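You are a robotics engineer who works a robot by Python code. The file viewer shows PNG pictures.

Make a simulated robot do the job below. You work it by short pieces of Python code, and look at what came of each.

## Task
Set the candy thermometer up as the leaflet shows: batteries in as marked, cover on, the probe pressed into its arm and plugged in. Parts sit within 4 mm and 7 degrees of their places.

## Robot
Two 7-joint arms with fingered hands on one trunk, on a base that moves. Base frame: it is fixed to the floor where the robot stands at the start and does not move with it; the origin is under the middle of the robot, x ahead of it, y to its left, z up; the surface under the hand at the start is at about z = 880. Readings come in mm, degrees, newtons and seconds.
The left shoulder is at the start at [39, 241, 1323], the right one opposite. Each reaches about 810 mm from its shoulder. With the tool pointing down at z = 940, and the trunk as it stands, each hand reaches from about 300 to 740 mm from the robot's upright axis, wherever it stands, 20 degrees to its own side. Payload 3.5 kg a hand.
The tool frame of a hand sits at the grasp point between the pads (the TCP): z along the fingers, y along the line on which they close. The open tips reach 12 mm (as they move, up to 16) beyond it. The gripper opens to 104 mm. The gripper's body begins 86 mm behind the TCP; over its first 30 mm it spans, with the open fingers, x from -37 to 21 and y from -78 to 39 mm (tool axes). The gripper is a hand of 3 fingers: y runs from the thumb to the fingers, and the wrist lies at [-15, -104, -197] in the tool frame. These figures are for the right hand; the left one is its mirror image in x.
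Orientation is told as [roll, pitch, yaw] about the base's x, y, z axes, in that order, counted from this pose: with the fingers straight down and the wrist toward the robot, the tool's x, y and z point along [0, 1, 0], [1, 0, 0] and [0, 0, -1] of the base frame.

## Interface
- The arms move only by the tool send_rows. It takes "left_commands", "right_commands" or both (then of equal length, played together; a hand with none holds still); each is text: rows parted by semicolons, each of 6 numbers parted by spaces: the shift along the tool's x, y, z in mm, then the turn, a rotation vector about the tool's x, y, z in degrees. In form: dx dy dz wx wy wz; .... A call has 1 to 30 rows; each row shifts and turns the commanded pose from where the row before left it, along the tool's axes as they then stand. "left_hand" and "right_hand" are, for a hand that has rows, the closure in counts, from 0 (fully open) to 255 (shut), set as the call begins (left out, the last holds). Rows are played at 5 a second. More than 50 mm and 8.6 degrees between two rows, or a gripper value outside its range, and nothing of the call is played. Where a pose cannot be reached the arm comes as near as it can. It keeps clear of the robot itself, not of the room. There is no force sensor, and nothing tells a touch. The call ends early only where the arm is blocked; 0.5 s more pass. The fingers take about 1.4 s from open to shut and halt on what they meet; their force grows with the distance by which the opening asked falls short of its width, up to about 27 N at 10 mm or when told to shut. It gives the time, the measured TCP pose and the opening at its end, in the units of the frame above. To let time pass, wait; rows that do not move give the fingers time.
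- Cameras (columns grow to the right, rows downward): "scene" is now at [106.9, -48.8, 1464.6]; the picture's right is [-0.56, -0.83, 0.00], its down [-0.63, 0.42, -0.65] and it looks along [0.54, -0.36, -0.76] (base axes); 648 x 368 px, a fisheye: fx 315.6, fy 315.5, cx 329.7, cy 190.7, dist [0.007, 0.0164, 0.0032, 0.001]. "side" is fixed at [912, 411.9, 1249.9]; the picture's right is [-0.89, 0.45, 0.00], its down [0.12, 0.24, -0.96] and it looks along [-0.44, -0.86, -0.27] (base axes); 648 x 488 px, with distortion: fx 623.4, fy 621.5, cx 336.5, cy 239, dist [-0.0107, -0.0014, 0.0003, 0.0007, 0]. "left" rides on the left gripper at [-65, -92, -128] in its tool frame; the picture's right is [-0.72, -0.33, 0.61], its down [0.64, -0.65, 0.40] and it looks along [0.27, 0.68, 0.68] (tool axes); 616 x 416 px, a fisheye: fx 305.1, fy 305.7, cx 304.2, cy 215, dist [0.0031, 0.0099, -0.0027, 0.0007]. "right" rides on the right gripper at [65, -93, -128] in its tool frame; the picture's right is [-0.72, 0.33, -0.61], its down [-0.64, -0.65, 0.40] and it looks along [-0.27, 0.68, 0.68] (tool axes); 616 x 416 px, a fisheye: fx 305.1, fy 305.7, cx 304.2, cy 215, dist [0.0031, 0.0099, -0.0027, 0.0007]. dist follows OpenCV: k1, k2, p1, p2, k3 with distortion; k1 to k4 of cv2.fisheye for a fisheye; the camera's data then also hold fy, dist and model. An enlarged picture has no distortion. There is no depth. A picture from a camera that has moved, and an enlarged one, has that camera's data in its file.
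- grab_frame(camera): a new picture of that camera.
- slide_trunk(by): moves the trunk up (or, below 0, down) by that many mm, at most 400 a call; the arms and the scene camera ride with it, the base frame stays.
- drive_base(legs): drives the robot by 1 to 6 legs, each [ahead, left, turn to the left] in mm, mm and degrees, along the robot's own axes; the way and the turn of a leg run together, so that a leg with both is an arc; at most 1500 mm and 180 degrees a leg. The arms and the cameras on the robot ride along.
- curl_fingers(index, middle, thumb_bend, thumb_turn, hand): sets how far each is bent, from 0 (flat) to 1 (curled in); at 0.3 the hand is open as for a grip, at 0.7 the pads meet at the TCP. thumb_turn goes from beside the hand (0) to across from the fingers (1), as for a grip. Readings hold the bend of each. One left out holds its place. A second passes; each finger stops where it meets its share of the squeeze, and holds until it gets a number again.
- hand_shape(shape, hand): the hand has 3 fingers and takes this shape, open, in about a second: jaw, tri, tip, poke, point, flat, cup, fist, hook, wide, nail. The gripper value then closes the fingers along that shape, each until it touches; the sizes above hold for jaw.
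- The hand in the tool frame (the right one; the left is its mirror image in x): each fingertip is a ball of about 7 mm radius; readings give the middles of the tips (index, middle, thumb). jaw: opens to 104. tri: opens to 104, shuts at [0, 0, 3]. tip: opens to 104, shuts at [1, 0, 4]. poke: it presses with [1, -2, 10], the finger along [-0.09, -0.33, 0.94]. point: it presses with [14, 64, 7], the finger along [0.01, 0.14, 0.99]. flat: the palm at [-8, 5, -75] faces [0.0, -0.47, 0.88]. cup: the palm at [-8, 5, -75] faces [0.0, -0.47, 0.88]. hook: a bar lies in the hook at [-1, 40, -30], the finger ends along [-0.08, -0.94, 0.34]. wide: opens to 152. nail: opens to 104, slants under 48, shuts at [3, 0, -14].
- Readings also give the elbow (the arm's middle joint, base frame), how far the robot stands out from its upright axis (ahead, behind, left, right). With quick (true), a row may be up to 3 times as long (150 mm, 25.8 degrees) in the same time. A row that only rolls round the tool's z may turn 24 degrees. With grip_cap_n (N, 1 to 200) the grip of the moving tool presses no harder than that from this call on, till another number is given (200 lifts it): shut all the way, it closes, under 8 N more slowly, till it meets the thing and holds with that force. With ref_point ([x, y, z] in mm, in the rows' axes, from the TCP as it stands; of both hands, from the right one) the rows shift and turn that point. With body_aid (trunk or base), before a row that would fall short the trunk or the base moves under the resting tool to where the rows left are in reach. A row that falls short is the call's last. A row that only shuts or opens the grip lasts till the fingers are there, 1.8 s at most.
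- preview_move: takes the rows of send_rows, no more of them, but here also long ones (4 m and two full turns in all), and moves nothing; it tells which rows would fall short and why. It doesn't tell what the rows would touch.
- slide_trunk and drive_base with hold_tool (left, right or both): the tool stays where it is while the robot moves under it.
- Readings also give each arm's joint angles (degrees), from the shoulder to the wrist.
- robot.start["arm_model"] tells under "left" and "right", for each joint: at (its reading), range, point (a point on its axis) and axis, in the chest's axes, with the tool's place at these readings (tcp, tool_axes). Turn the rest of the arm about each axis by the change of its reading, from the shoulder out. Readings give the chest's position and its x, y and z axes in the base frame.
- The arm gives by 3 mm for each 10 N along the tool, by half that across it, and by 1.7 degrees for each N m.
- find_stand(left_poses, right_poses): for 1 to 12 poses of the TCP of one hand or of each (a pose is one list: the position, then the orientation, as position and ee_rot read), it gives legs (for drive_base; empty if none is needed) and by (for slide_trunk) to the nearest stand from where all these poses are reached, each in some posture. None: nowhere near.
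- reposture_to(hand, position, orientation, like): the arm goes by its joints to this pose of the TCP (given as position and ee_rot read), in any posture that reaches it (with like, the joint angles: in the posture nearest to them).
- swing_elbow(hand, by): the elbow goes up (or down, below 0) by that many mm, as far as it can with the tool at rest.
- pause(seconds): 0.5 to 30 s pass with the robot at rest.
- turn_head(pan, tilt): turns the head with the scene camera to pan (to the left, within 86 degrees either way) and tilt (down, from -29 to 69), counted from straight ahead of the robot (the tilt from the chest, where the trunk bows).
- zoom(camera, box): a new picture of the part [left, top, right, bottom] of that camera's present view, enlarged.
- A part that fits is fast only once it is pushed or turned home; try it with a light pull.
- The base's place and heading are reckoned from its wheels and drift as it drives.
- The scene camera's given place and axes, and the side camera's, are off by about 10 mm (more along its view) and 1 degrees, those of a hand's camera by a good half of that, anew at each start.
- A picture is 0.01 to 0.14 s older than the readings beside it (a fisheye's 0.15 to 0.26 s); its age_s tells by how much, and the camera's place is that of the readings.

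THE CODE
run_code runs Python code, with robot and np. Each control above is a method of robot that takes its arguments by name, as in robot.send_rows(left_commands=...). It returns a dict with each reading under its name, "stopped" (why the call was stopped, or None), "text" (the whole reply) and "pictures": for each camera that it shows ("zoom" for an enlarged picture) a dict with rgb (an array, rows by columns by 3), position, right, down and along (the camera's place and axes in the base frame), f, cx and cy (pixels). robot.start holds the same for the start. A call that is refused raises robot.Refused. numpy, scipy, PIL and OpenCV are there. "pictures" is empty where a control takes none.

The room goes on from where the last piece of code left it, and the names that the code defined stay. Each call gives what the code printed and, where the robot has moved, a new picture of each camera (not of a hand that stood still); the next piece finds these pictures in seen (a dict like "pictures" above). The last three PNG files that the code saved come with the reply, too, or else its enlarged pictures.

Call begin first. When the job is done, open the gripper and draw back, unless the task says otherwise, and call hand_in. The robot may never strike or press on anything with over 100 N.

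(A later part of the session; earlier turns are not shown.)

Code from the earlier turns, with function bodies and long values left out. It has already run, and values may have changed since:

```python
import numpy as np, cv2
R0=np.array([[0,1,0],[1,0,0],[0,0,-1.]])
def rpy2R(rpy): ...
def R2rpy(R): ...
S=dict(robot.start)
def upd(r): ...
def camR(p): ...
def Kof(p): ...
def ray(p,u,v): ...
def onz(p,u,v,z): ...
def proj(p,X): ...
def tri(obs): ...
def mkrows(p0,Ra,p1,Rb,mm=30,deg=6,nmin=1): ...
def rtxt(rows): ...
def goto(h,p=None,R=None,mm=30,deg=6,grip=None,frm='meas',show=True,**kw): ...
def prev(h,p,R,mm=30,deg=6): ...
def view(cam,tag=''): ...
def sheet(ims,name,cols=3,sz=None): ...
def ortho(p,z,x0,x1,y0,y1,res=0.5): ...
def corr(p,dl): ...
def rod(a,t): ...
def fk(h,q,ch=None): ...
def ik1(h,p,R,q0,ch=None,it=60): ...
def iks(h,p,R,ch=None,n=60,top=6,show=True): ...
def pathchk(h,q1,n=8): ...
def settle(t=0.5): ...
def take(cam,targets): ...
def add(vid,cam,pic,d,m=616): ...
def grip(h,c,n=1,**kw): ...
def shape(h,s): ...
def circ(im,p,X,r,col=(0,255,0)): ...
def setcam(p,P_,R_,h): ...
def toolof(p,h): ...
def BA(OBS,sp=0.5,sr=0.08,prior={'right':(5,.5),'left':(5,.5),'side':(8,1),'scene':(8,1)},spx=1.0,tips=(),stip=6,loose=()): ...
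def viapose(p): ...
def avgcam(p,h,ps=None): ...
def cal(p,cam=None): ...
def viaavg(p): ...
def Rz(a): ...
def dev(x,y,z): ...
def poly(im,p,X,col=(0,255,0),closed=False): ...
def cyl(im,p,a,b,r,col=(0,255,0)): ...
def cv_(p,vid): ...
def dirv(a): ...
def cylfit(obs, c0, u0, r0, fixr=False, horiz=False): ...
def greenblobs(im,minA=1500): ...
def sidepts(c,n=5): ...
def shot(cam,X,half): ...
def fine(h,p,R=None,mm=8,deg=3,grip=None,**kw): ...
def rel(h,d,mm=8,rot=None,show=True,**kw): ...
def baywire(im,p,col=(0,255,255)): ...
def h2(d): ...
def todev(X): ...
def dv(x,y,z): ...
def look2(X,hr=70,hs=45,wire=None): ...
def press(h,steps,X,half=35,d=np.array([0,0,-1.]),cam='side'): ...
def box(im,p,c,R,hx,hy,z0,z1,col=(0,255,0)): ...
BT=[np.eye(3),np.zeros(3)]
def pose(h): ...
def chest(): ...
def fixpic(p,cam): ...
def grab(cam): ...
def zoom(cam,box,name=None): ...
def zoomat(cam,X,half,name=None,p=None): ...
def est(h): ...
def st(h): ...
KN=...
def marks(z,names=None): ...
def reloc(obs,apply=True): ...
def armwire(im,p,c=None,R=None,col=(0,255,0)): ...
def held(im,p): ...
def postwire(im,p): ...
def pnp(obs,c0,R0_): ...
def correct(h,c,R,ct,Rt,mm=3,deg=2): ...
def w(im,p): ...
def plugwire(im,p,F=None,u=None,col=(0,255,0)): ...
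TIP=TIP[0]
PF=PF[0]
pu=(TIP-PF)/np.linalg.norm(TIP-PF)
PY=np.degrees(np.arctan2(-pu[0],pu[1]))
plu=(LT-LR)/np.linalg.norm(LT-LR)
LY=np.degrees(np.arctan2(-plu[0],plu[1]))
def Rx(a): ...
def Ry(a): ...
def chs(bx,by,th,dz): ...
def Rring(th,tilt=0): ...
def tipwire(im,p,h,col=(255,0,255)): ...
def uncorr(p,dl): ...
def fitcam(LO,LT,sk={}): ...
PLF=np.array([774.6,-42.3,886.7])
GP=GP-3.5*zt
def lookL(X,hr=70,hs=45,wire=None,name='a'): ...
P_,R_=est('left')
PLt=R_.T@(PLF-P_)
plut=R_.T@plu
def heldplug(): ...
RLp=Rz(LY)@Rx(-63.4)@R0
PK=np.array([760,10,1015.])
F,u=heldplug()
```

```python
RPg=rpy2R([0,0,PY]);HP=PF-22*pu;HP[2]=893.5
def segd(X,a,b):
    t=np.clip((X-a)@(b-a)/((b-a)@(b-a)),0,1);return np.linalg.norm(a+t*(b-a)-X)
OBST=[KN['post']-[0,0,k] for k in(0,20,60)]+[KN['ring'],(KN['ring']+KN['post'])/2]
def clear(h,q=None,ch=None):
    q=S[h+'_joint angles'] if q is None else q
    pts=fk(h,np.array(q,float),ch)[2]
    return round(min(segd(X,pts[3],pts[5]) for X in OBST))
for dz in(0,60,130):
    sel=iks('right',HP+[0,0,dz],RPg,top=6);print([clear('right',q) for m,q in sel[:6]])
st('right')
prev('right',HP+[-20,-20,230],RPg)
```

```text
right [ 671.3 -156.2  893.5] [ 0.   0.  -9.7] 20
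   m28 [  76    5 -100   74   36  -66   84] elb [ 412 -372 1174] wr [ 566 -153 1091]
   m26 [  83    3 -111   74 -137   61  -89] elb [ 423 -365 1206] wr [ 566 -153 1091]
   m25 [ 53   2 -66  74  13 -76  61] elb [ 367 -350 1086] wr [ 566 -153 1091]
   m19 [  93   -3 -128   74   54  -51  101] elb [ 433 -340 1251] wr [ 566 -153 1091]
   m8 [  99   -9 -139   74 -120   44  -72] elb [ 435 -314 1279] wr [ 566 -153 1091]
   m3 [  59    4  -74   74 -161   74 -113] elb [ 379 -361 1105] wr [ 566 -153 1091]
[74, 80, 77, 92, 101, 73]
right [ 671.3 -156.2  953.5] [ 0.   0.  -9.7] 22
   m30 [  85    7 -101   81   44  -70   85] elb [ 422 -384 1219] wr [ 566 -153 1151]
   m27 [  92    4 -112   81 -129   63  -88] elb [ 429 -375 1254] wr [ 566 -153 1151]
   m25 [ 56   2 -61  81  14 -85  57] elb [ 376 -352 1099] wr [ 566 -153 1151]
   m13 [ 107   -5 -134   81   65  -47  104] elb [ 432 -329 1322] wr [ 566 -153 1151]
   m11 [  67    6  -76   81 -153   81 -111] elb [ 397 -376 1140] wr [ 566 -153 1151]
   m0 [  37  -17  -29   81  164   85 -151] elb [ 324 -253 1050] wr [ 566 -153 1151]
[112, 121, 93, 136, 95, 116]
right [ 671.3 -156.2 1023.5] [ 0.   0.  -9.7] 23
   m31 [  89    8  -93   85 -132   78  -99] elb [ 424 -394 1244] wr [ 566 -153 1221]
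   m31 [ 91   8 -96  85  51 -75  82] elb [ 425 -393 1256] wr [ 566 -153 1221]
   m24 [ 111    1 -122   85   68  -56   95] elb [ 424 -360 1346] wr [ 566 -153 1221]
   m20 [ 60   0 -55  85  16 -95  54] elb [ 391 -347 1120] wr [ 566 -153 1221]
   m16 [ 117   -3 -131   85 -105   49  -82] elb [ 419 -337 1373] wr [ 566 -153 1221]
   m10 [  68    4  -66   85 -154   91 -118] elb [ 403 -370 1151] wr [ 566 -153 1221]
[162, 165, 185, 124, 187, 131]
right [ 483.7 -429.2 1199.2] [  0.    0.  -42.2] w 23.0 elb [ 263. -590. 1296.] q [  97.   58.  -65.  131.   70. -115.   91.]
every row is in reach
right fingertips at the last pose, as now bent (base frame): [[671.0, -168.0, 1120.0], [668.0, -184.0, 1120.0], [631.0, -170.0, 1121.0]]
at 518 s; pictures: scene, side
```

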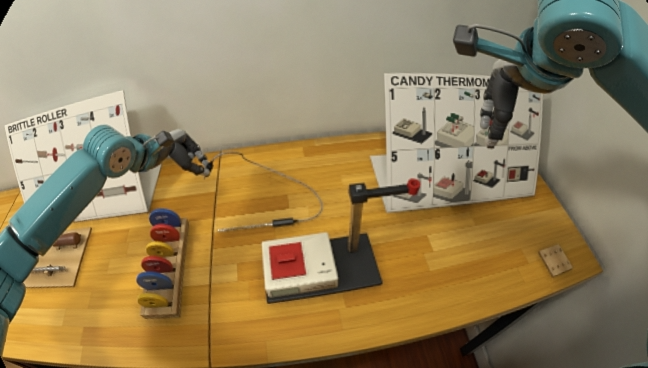

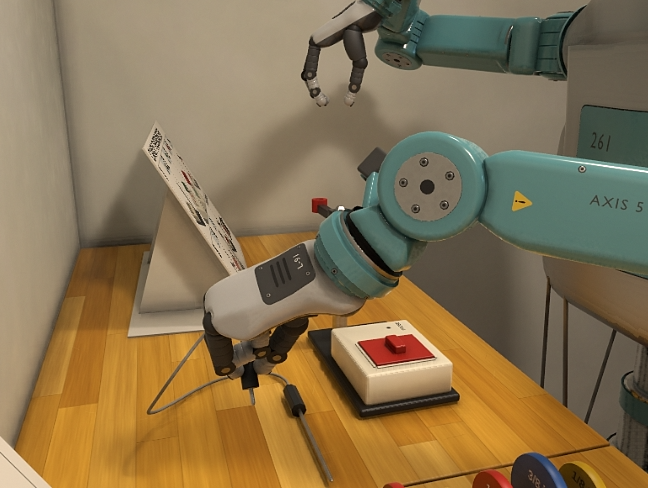

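```python
goto('right',HP+[-20,-20,260],RPg,mm=25,deg=5,grip=185);print(clear('right'))
goto('right',HP+[0,0,110],RPg,mm=20);settle();st('right');st('left');print(clear('right'),S['right_fingertips'])
def probewire(im,p,F=None,u=None,col=(0,255,0)):
    F=PF if F is None else F;u=pu if u is None else u
    cyl(im,p,F,F-45*u,7.7,col);cyl(im,p,F,F+124.5*u,2,col)
a=shot('right',PF,110);b=shot('side',PF+20*pu,60);c=shot('right',KN['K1'],60);d=shot('right',TIP,50)
ims=[z['rgb'].copy() for z in(a,b)];probewire(ims[0],a);probewire(ims[1],b);ims.append(marks(c));
if d is not None: im=d['rgb'].copy();probewire(im,d);ims.append(im)
sheet(ims,'a',2)
```

```text
right [ 649.8 -176.7 1154.2] [-0.4  0.  -9.8] w 27.5 elb [ 419. -417. 1321.] q [103.  13. -86.  92.  62. -88.  77.]
269
right [ 671.6 -154.8 1004.9] [ 0.4  0.1 -9.3] w 27.5 elb [ 426. -392. 1238.] q [ 88.   8. -95.  85.  48. -75.  82.]
right [ 671.9 -154.7 1004.7] [ 0.4  0.1 -9.4] w 27.5 elb [ 424. -390. 1235.] q [ 88.   8. -95.  84.  48. -75.  82.]
left [ 767.5  -27.8 1010.4] [-30.1  -0.1  -6.6] w 8.5 elb [ 476.  292. 1160.] q [ 63.  42. -61.  87.  58. -50.  57.]
147 [[8.9, 20.4, 3.3], [-8.5, 20.4, 3.9], [0.1, -22.0, 3.3]]
at 524 s; pictures: scene, right, side, a.png
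```

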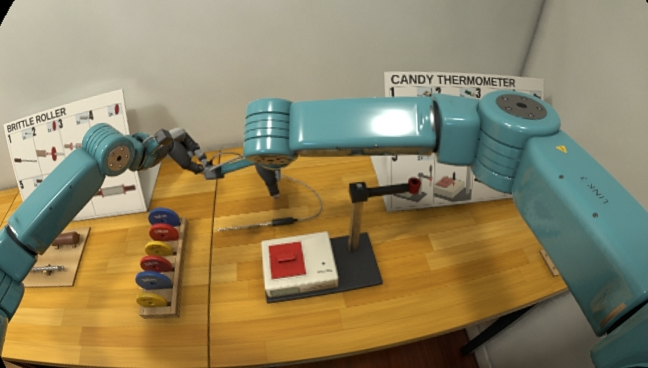

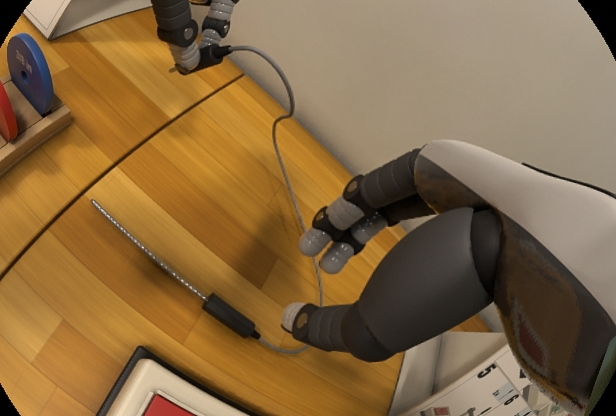

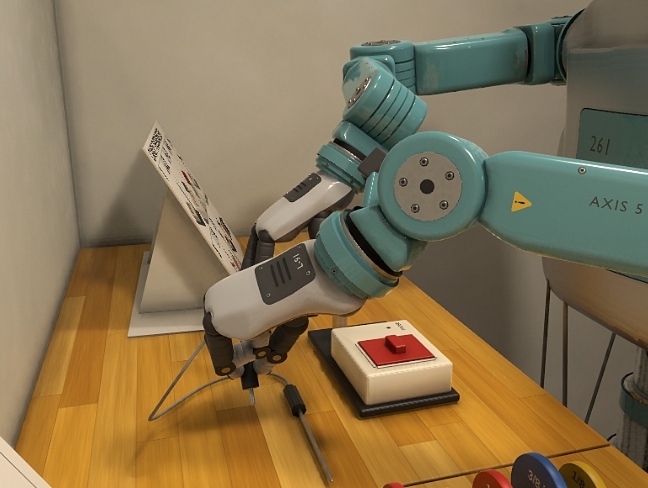

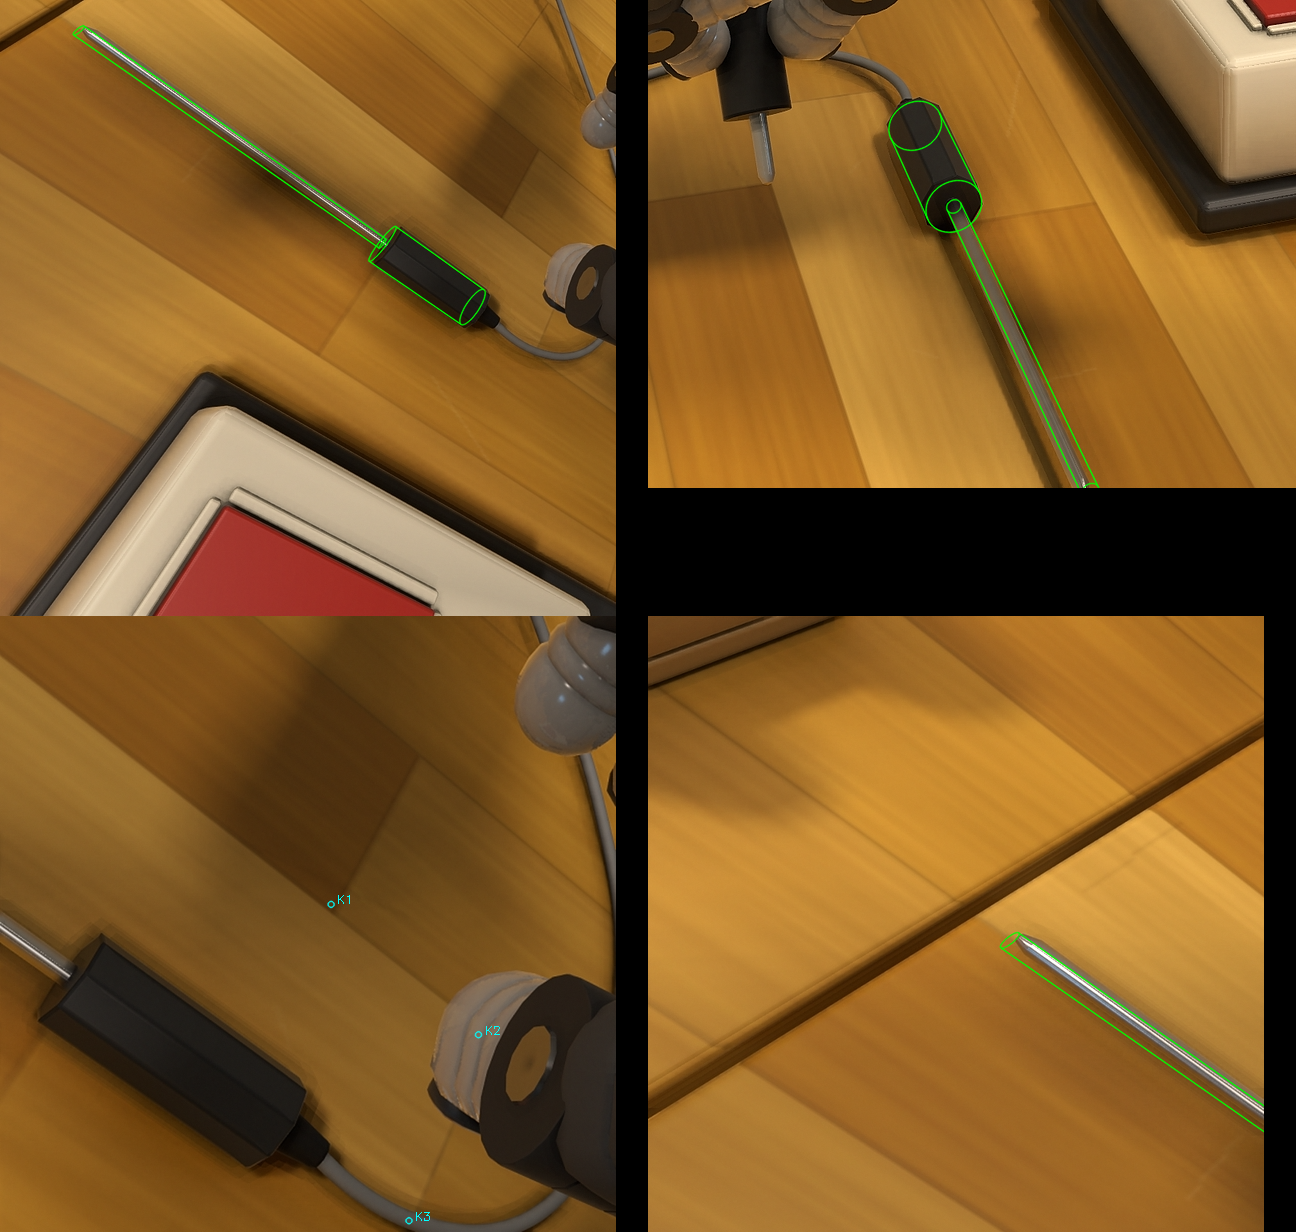

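```python
HP=PF-25*pu+[0.6,0,0];HP[2]=893.0
goto('right',HP+[0,0,55],RPg,mm=15);print(clear('right'))
fine('right',HP+[0,0,18],RPg);st('right');print(clear('right'))
a,b=look2(HP+[0,0,3],70,50,lambda im,p:(probewire(im,p),tipwire(im,p,'right')))
```

```text
right [ 671.2 -160.3  946.2] [ -0.1  -0.1 -10. ] w 27.5 elb [ 422. -384. 1207.] q [ 83.   7. -99.  81.  42. -71.  84.]
104
fine right [ 671.  -157.9  911.4] [ -0.   -0.1 -10. ] err [-0.4  1.2  0.4] w 27.5
right [ 671.3 -158.3  912.1] [  0.   -0.1 -10. ] w 27.5 elb [ 420. -379. 1189.] q [  80.    6. -102.   77.   40.  -67.   86.]
82
at 527 s; pictures: scene, right, side, a.png
```

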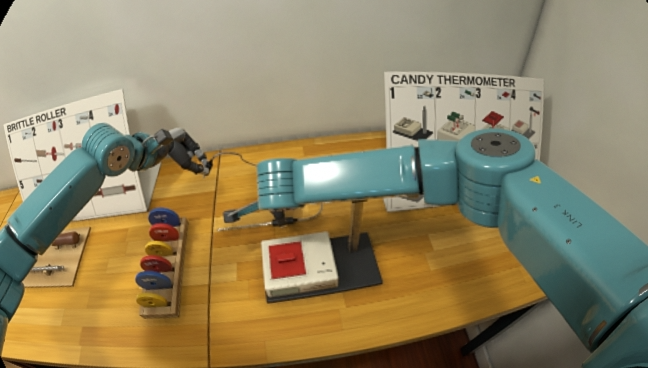

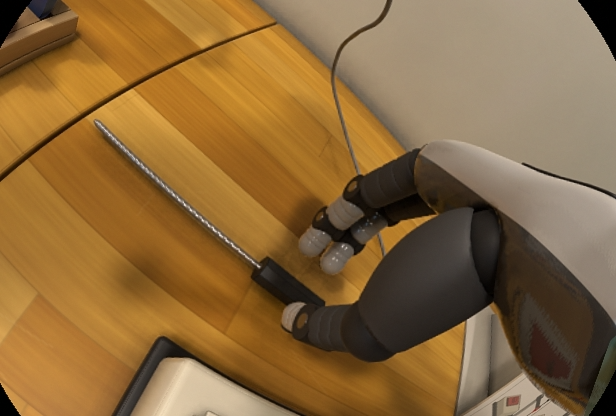

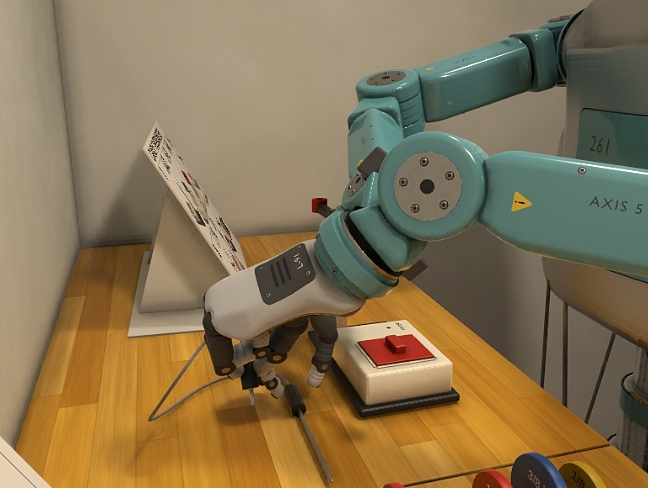

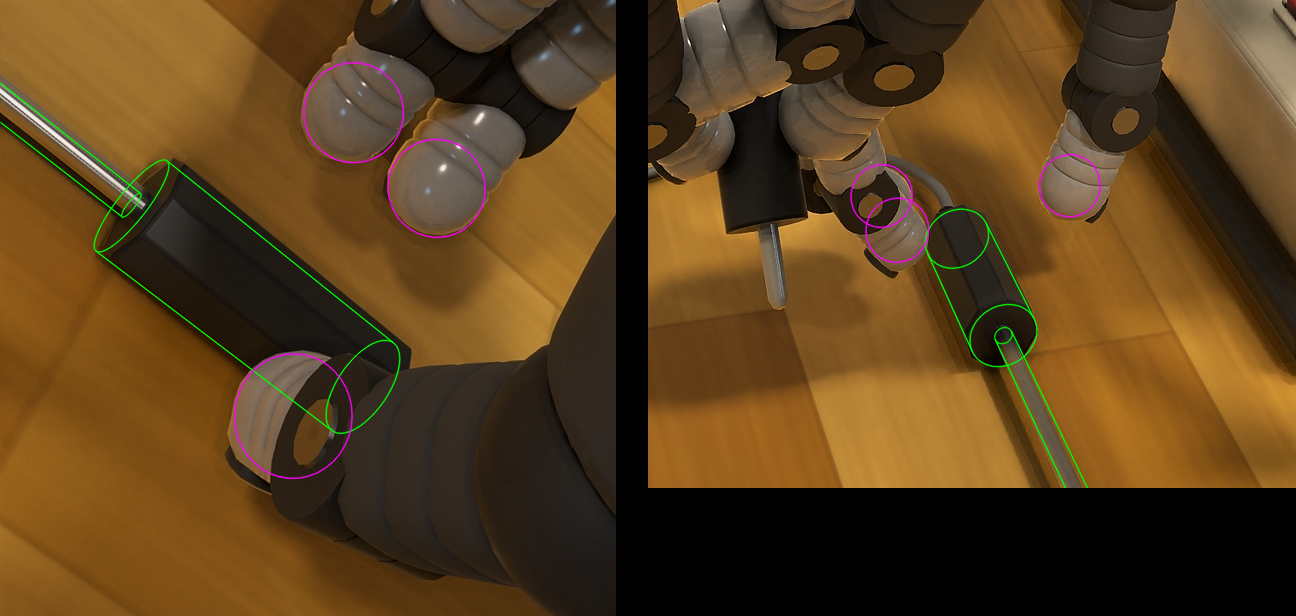

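```python
upd(robot.swing_elbow(hand='right',by=60));st('right');print(clear('right'))
fine('right',HP+[0.3,-0.8,0],RPg,mm=6);st('right');print(clear('right'))
a,b=look2(HP+[0,0,-3],70,50,lambda im,p:(probewire(im,p),tipwire(im,p,'right')))
```

```text
right [ 671.2 -158.3  912.1] [-0.1 -0.1 -9.5] w 27.5 elb [ 431. -355. 1250.] q [  92.    1. -121.   77.   51.  -56.   97.]
94
fine right [ 672.1 -159.4  893.3] [ -0.  -0. -10.] err [0.4 0.5 0.3] w 27.5
right [ 672.2 -159.7  892.8] [ -0.1   0.  -10. ] w 27.5 elb [ 429. -357. 1225.] q [  88.    1. -118.   74.   48.  -57.   96.]
80
at 530 s; pictures: scene, right, side, a.png
```

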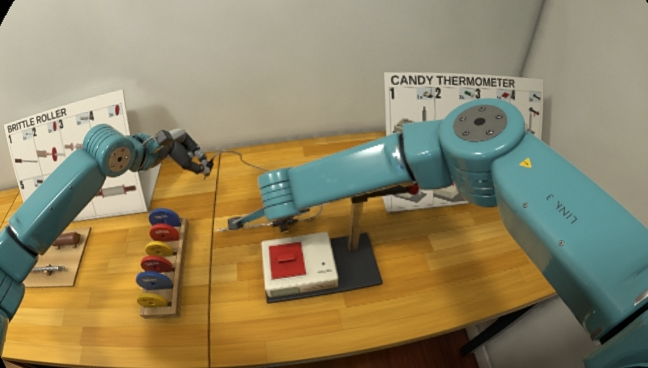

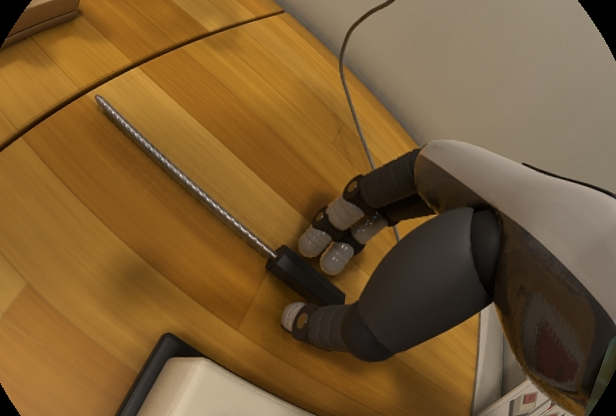

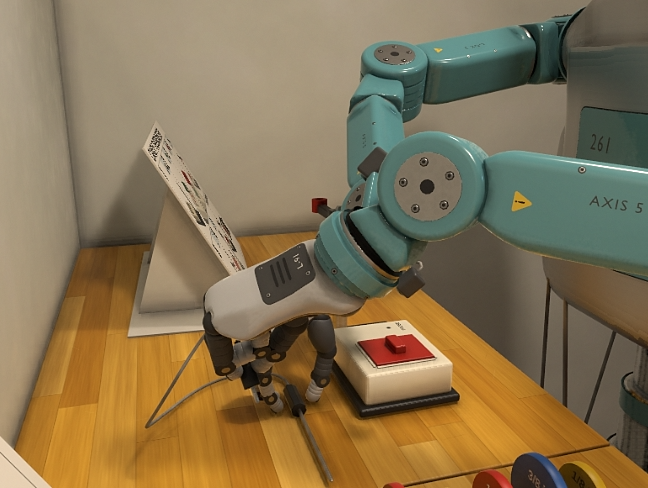

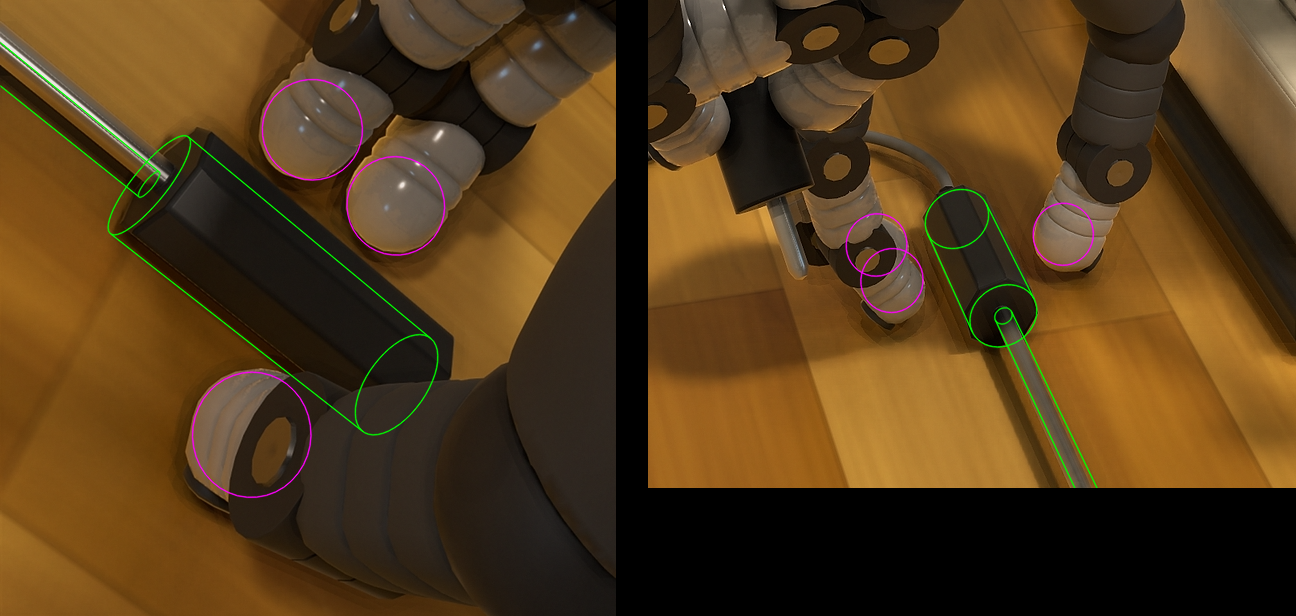

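```python
print(S['left_fingertips'],S['left_gripper_width']);st('left')
F,u=heldplug()
a,b=lookL(F-15*u,60,40,lambda im,p:(plugwire(im,p,F,u),tipwire(im,p,'left')),name='b')
c=grab('left');d=zoom('scene',[160,120,260,200]);sheet([c,d],'a',2)
```

```text
[[-0.8, 11.1, 4.4], [9.2, -2.1, -58.0], [-3.5, -10.4, 1.8]] 9.1
left [ 767.5  -27.8 1010.3] [-30.   -0.1  -6.6] w 9.1 elb [ 475.  292. 1161.] q [ 63.  42. -61.  87.  57. -50.  57.]
at 530 s; pictures: b.png, a.png
```

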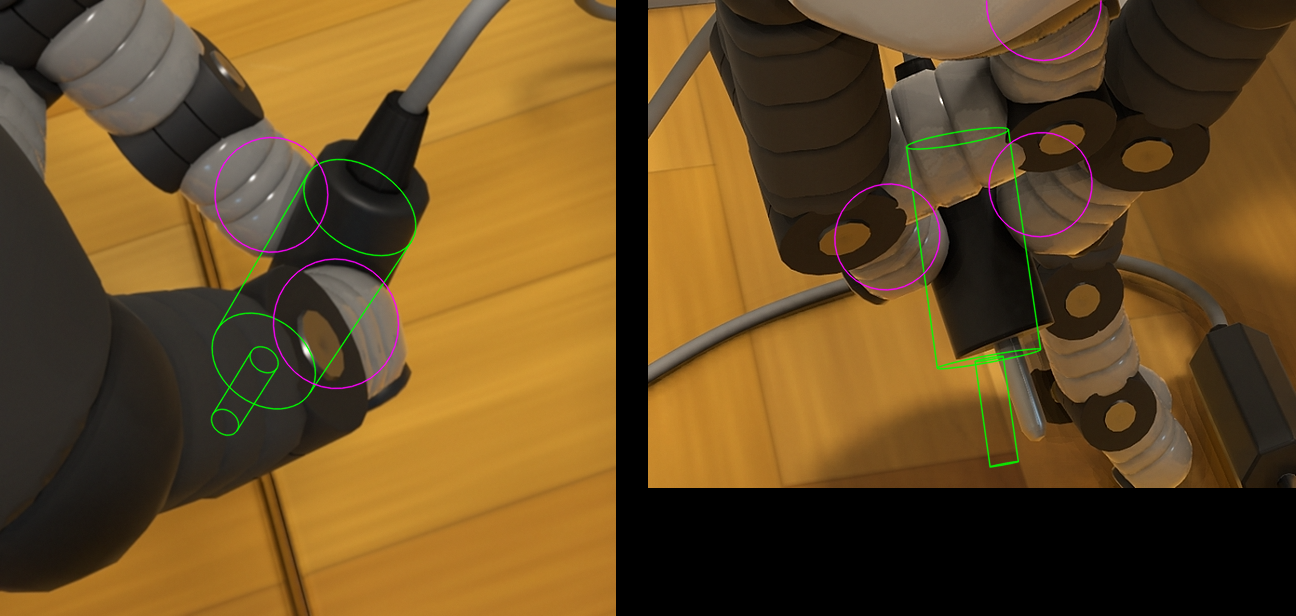

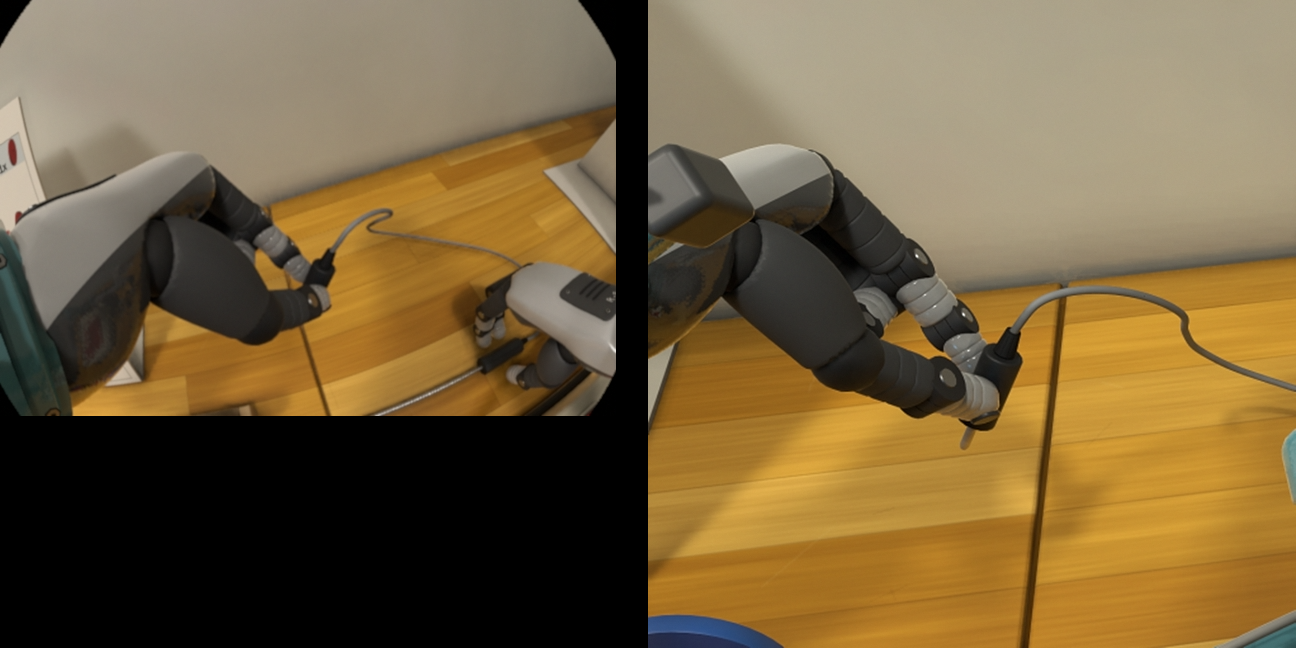

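```python
goto('left',[770,-40,928],None,mm=15)
ims=[]
for k in range(4):
    F,u=heldplug();ims.append(shot('left',F-15*u,50));print(S['left_fingertips'],S['left_gripper_width'],S.get('time'));
    if k<3:settle(2)
sheet(ims,'a',2)
b=shot('side',F-10*u,40);sheet([b],'b',1)
```

```text
left [768.9 -40.7 927.8] [-30.   -0.1  -6.6] w 6.7 elb [ 466.  270. 1126.] q [ 56.  36. -63.  78.  53. -40.  54.]
[[-0.9, 10.1, 4.1], [9.2, -2.1, -58.0], [-1.5, -11.7, 3.0]] 6.7 None
[[-0.9, 10.1, 4.1], [9.2, -2.1, -58.0], [-1.5, -11.7, 3.0]] 6.7 None
[[0.0, 9.5, 3.8], [9.2, -2.1, -58.0], [0.0, -12.7, 3.8]] 6.5 None
[[0.0, 9.5, 3.8], [9.2, -2.1, -58.0], [0.0, -12.7, 3.8]] 6.8 None
at 538 s; pictures: scene, left, side, a.png, b.png
```

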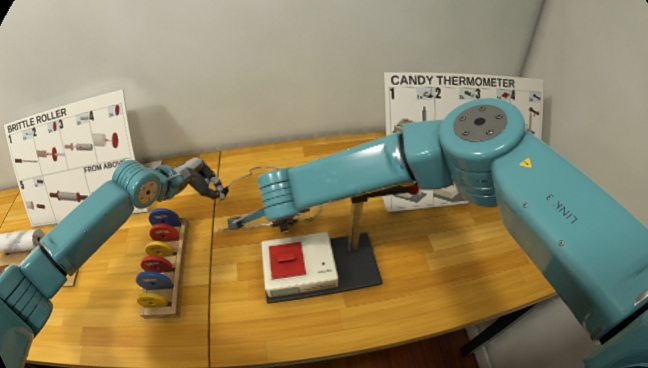

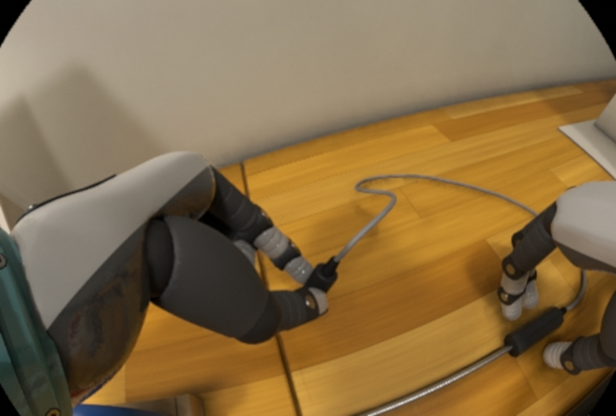

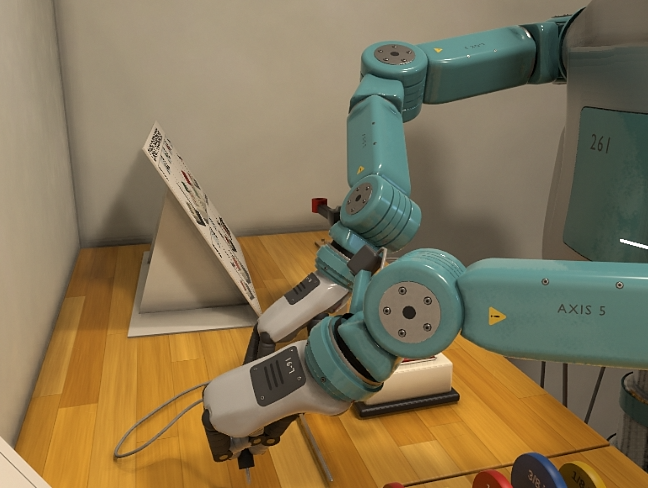

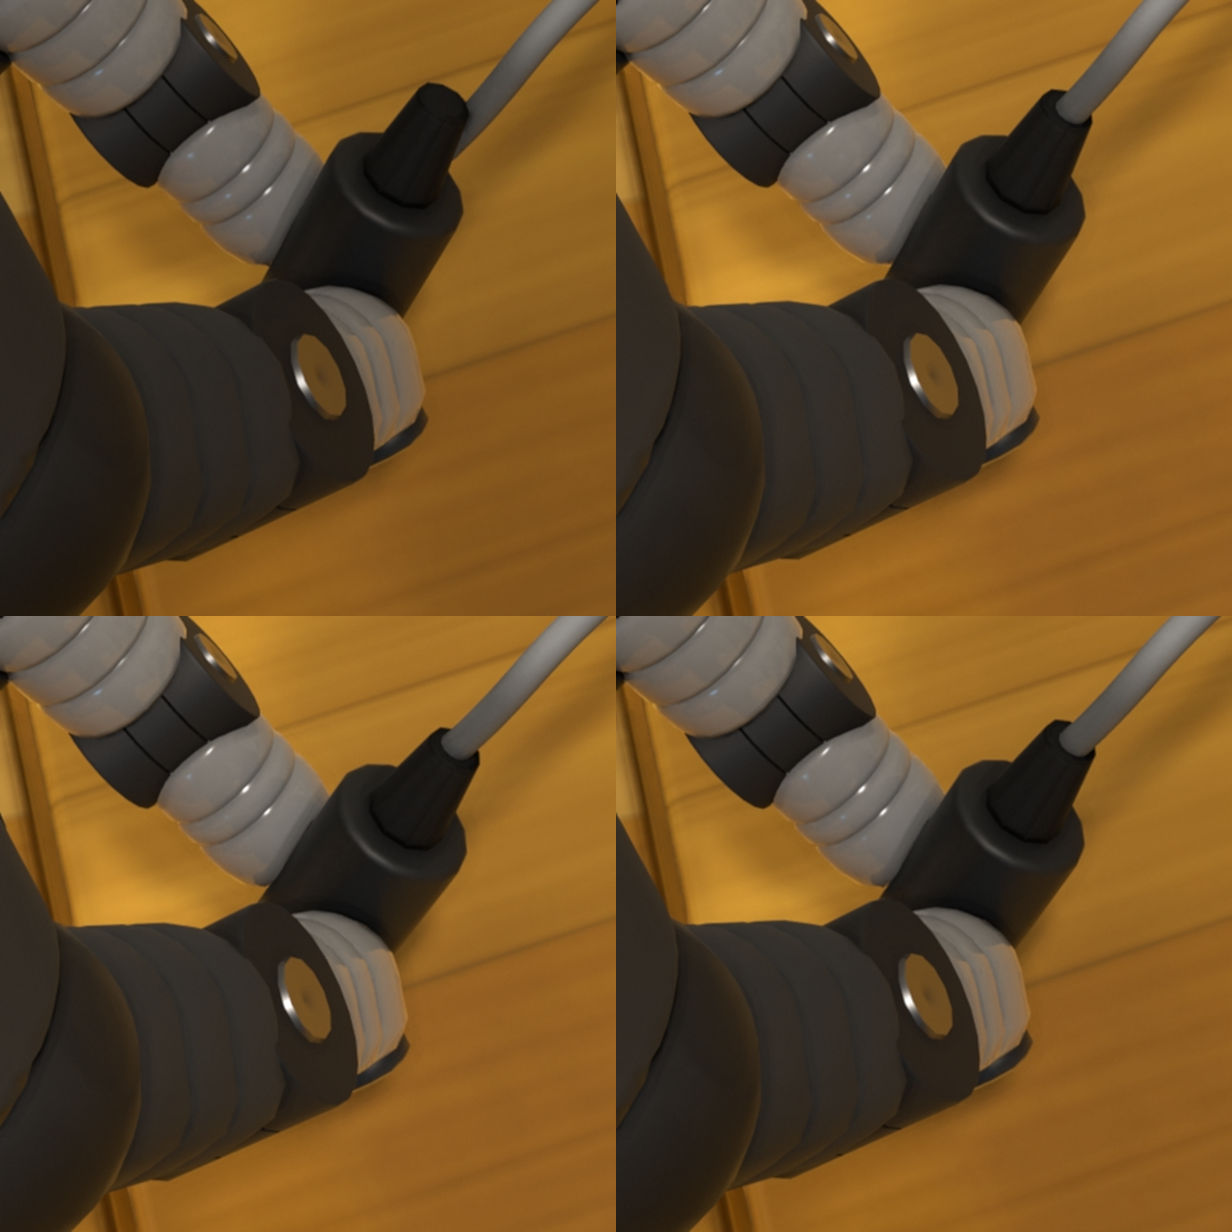

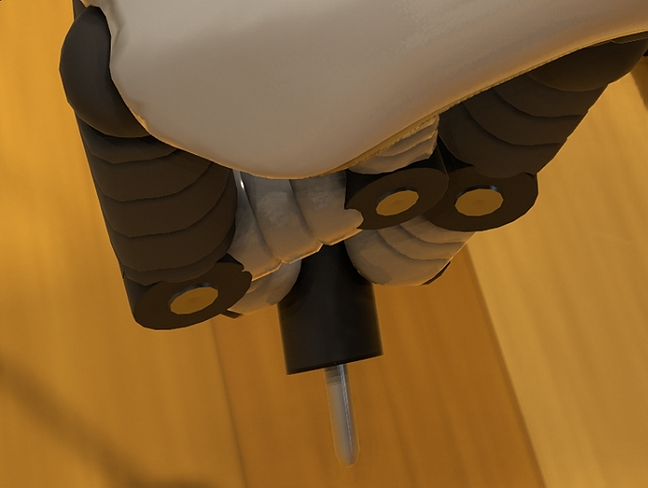

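```python
F,u=heldplug()
a=shot('left',F-15*u,50);b=shot('side',F-10*u,40)
c=zoom('scene',[195,165,255,215]);c['cam']='scene'
ims=[a['rgb'].copy(),b['rgb'].copy(),c['rgb']]
for im,p in zip(ims,(a,b)):plugwire(im,p,F,u);tipwire(im,p,'left')
sheet(ims,'a',2)
print({k:v for k,v in S.items() if 'left' in k})
```

```text
{'left_position': [768.1, -37.4, 928.7], 'left_ee_rot': [-29.9, 0.0, -6.2], 'left_gripper_width': 6.8, 'left_shape': 'tip', 'left_bend': [0.67, 1.0, 0.67, 1.0], 'left_fingertips': [[0.0, 9.5, 3.8], [9.2, -2.1, -58.0], [0.0, -12.7, 3.8]], 'left_joint angles': [56.4, 36.3, -62.6, 77.6, 52.8, -40.1, 54.1], 'left_elbow': [465.5, 269.9, 1125.7], 'trunk travel left (down, up)': [-369.0, 385.0], "left joints allow a turn about the tool's z of": [10.0, -90.0]}
at 538 s; pictures: a.png
```

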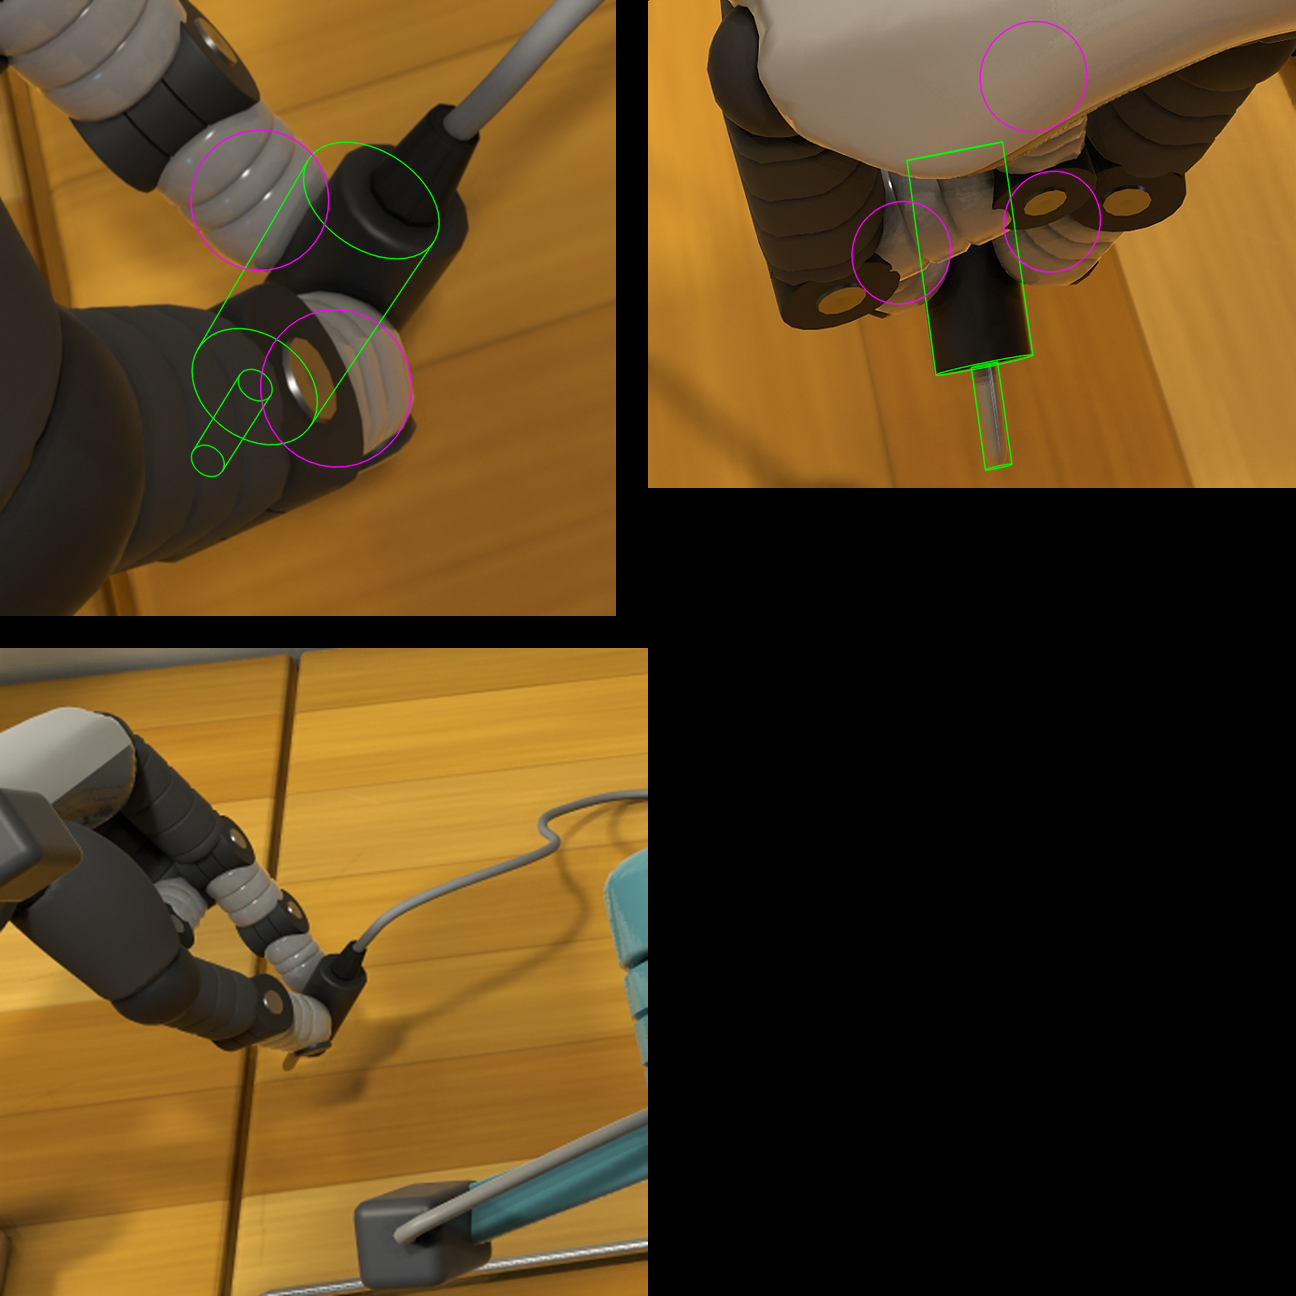

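```python
for tau in(8,):
    for yaw in(30,45,60,75):
        iks('left',KN['sock']+[0,0,19],Rz(yaw)@Rx(-90+tau)@R0,top=3)
print(chest())
for yaw in (30,45,60):
    r=robot.find_stand(left_poses=[list(BT[0].T@(KN['sock']+[0,0,19]-BT[1]))+list(R2rpy(BT[0].T@Rz(yaw)@Rx(-82)@R0))]);print(yaw,r['text'][:300])
```

```text
left [ 523.6 -198.7  948.2] [-82.   0.  30.] 11
   m40 [ 27  18 -87 104 119  74  -4] elb [ 359  196 1000] wr [335 -80 961]
   m14 [-15  -5 -38 104 -87 -25 158] elb [148 127 983] wr [335 -80 961]
   m4 [-24 -19 -25 104  69   7 -11] elb [ 102   67 1013] wr [335 -80 961]
left [ 523.6 -198.7  948.2] [-82.   0.  45.] 12
   m30 [ 18   7 -79  96 111  84  -7] elb [310 146 979] wr [ 310 -133  961]
   m10 [  42    6 -106   96  134  105    6] elb [ 408  121 1027] wr [ 310 -133  961]
   m5 [-19 -18 -36  96  68  36  -7] elb [ 119   67 1005] wr [ 310 -133  961]
left [ 523.6 -198.7  948.2] [-82.   0.  60.] 6
   m18 [ 16  -5 -76  84 106  96  -6] elb [287  88 982] wr [ 300 -190  961]
   m0 [-14 -23 -41  84  65  59  -3] elb [ 141   35 1009] wr [ 300 -190  960]
left [ 523.6 -198.7  948.2] [-82.   0.  75.] 4
   m6 [ 19 -17 -75  68 107 108   0] elb [ 284   28 1002] wr [ 306 -248  961]
(array([ 164. ,  -77.7, 1273.9]), array([[ 1. ,  0.2,  0.1],
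       [-0.2,  1. , -0. ],
       [-0.1,  0. ,  1. ]]))
30 legs: []
by: 0.0
45 legs: [[0.0, -75.0, 0.0]]
by: 0.0
60 legs: [[0.0, -150.0, 0.0]]
by: 0.0
at 538 s; pictures: scene, side
```

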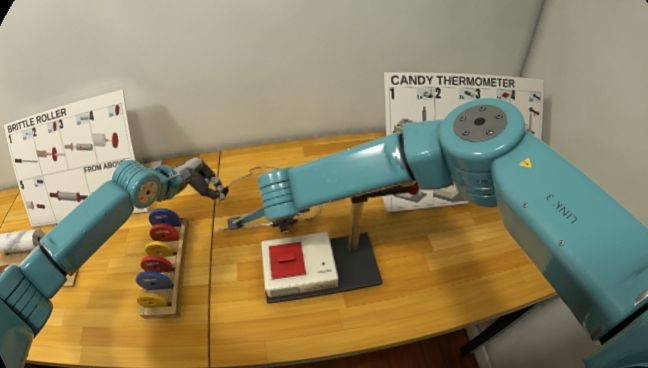

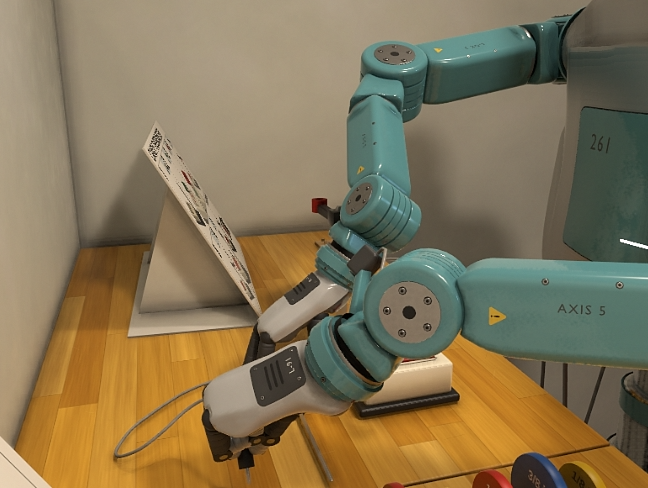

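```python
goto('right',HP+[0,0,110],RPg,mm=30);print(clear('right'))
goto('right',[640,-300,1190],rpy2R([0,0,-20]),mm=40);print(clear('right'),S['left_gripper_width'])
goto('left',[762,-66,912],Rz(LY)@Rx(24)@R0,mm=15,deg=6);settle();print(S['left_gripper_width'],S['left_fingertips'])
F,u=heldplug()
a,b=lookL(F-15*u,60,40,lambda im,p:(plugwire(im,p,F,u),tipwire(im,p,'left')),name='b')
```

```text
right [ 672.  -159.4 1002.8] [ 0.3  0.1 -9.6] w 27.5 elb [ 430. -384. 1294.] q [ 101.    6. -112.   85.   59.  -64.   90.]
159
right [ 639.9 -301.7 1189.2] [  0.   0. -20.] w 27.5 elb [ 353. -488. 1391.] q [ 122.   29. -104.   99.   77.  -78.   79.]
311 6.8
left [762.  -66.2 912.9] [23.9  0.3 -6.7] w 5.7 elb [ 508.  114. 1154.] q [ 71.   8. -83.  60.  25. -80.  56.]
5.4 [[0.0, 9.5, 3.8], [9.2, -2.1, -58.0], [-0.9, -12.4, 2.5]]
at 544 s; pictures: scene, right, left, side, b.png
```

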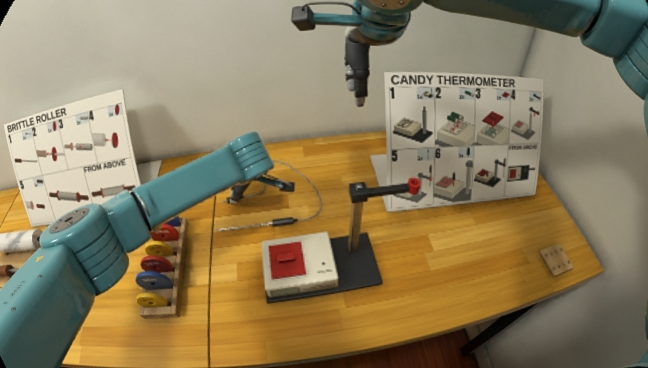

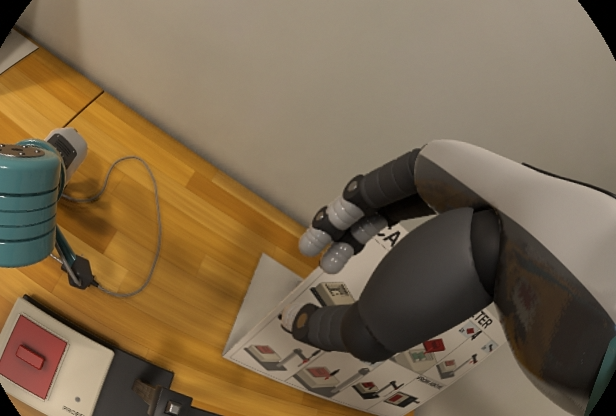

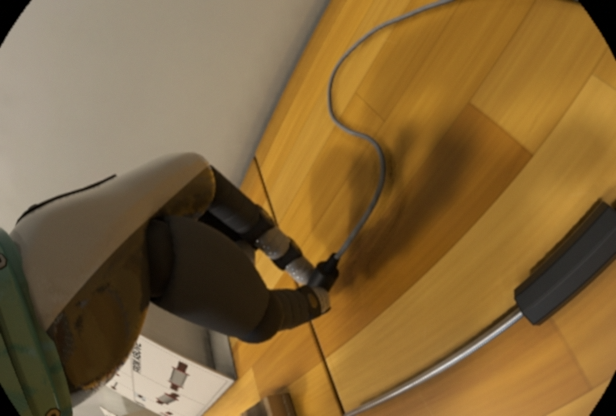

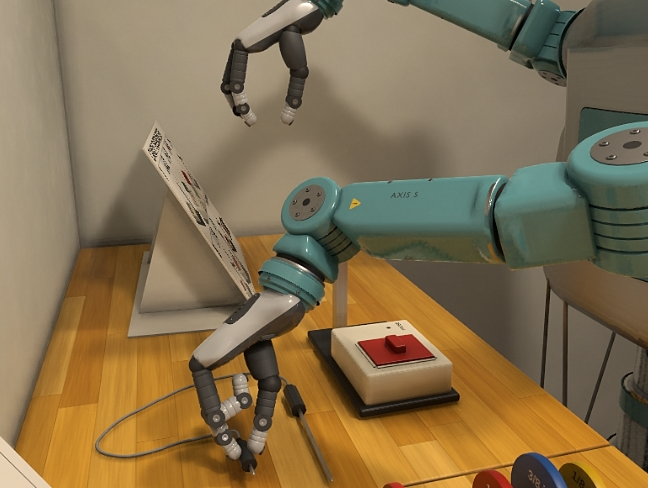

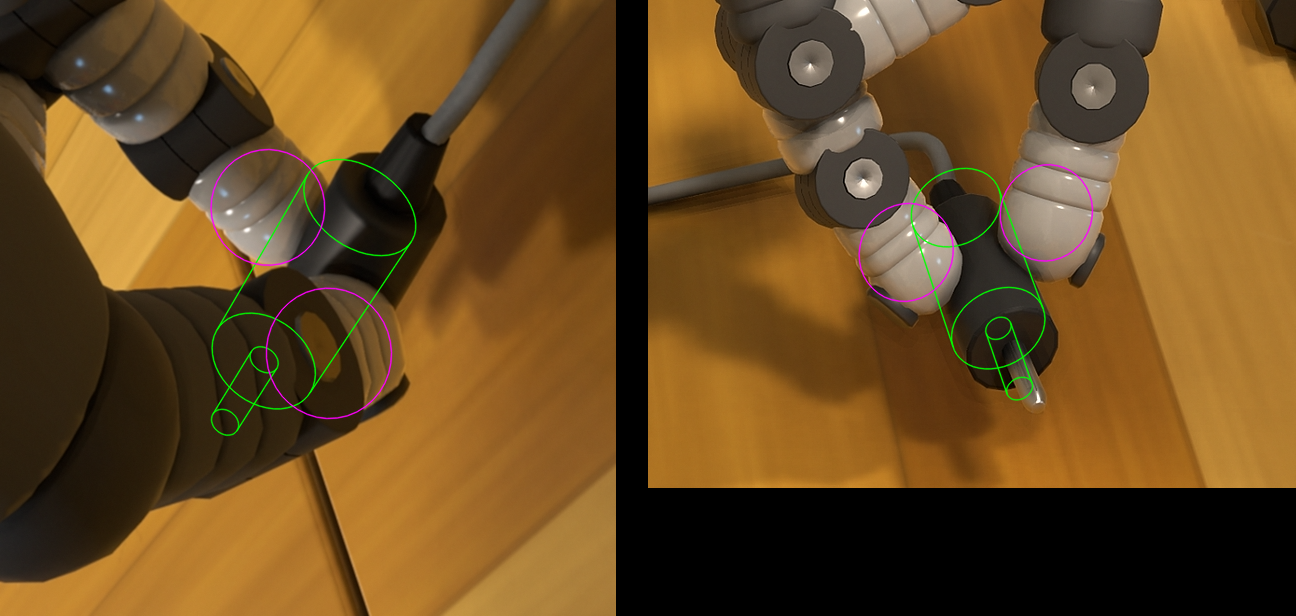

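```python
fine('left',[762,-66,895.5],None,mm=6)
grip('left',205,n=2);settle();print(S['left_gripper_width'])
a,b=lookL(np.array([762,-62,888.]),60,40,None,name='b')
grip('left',180)
goto('left',[760,-66,945],Rz(LY)@Rx(8)@R0,mm=10,deg=4)
shape('left','tri');grip('left',183);settle();st('left');print(S['left_fingertips'])
F=np.array([764,-46,886.7])
a,b=lookL(F-15*plu,50,40,lambda im,p:(plugwire(im,p,F,plu)),name='a')
```

```text
fine left [761.7 -66.5 895.7] [23.7  0.3 -6.6] err [-0.3 -0.5  0.2] w 5.4
22.9
left [761.1 -66.9 944.9] [ 8.3 -0.3 -6.4] w 31.7 elb [ 510.  172. 1159.] q [ 70.  20. -76.  75.  30. -76.  61.]
left [761.  -66.9 944.9] [ 8.3 -0.3 -6.4] w 30.4 elb [ 510.  172. 1159.] q [ 70.  20. -76.  75.  30. -76.  60.]
[[-8.6, 22.1, 4.2], [8.4, 21.4, 4.0], [-0.6, -23.1, 3.5]]
at 553 s; pictures: scene, left, side, b.png, a.png
```

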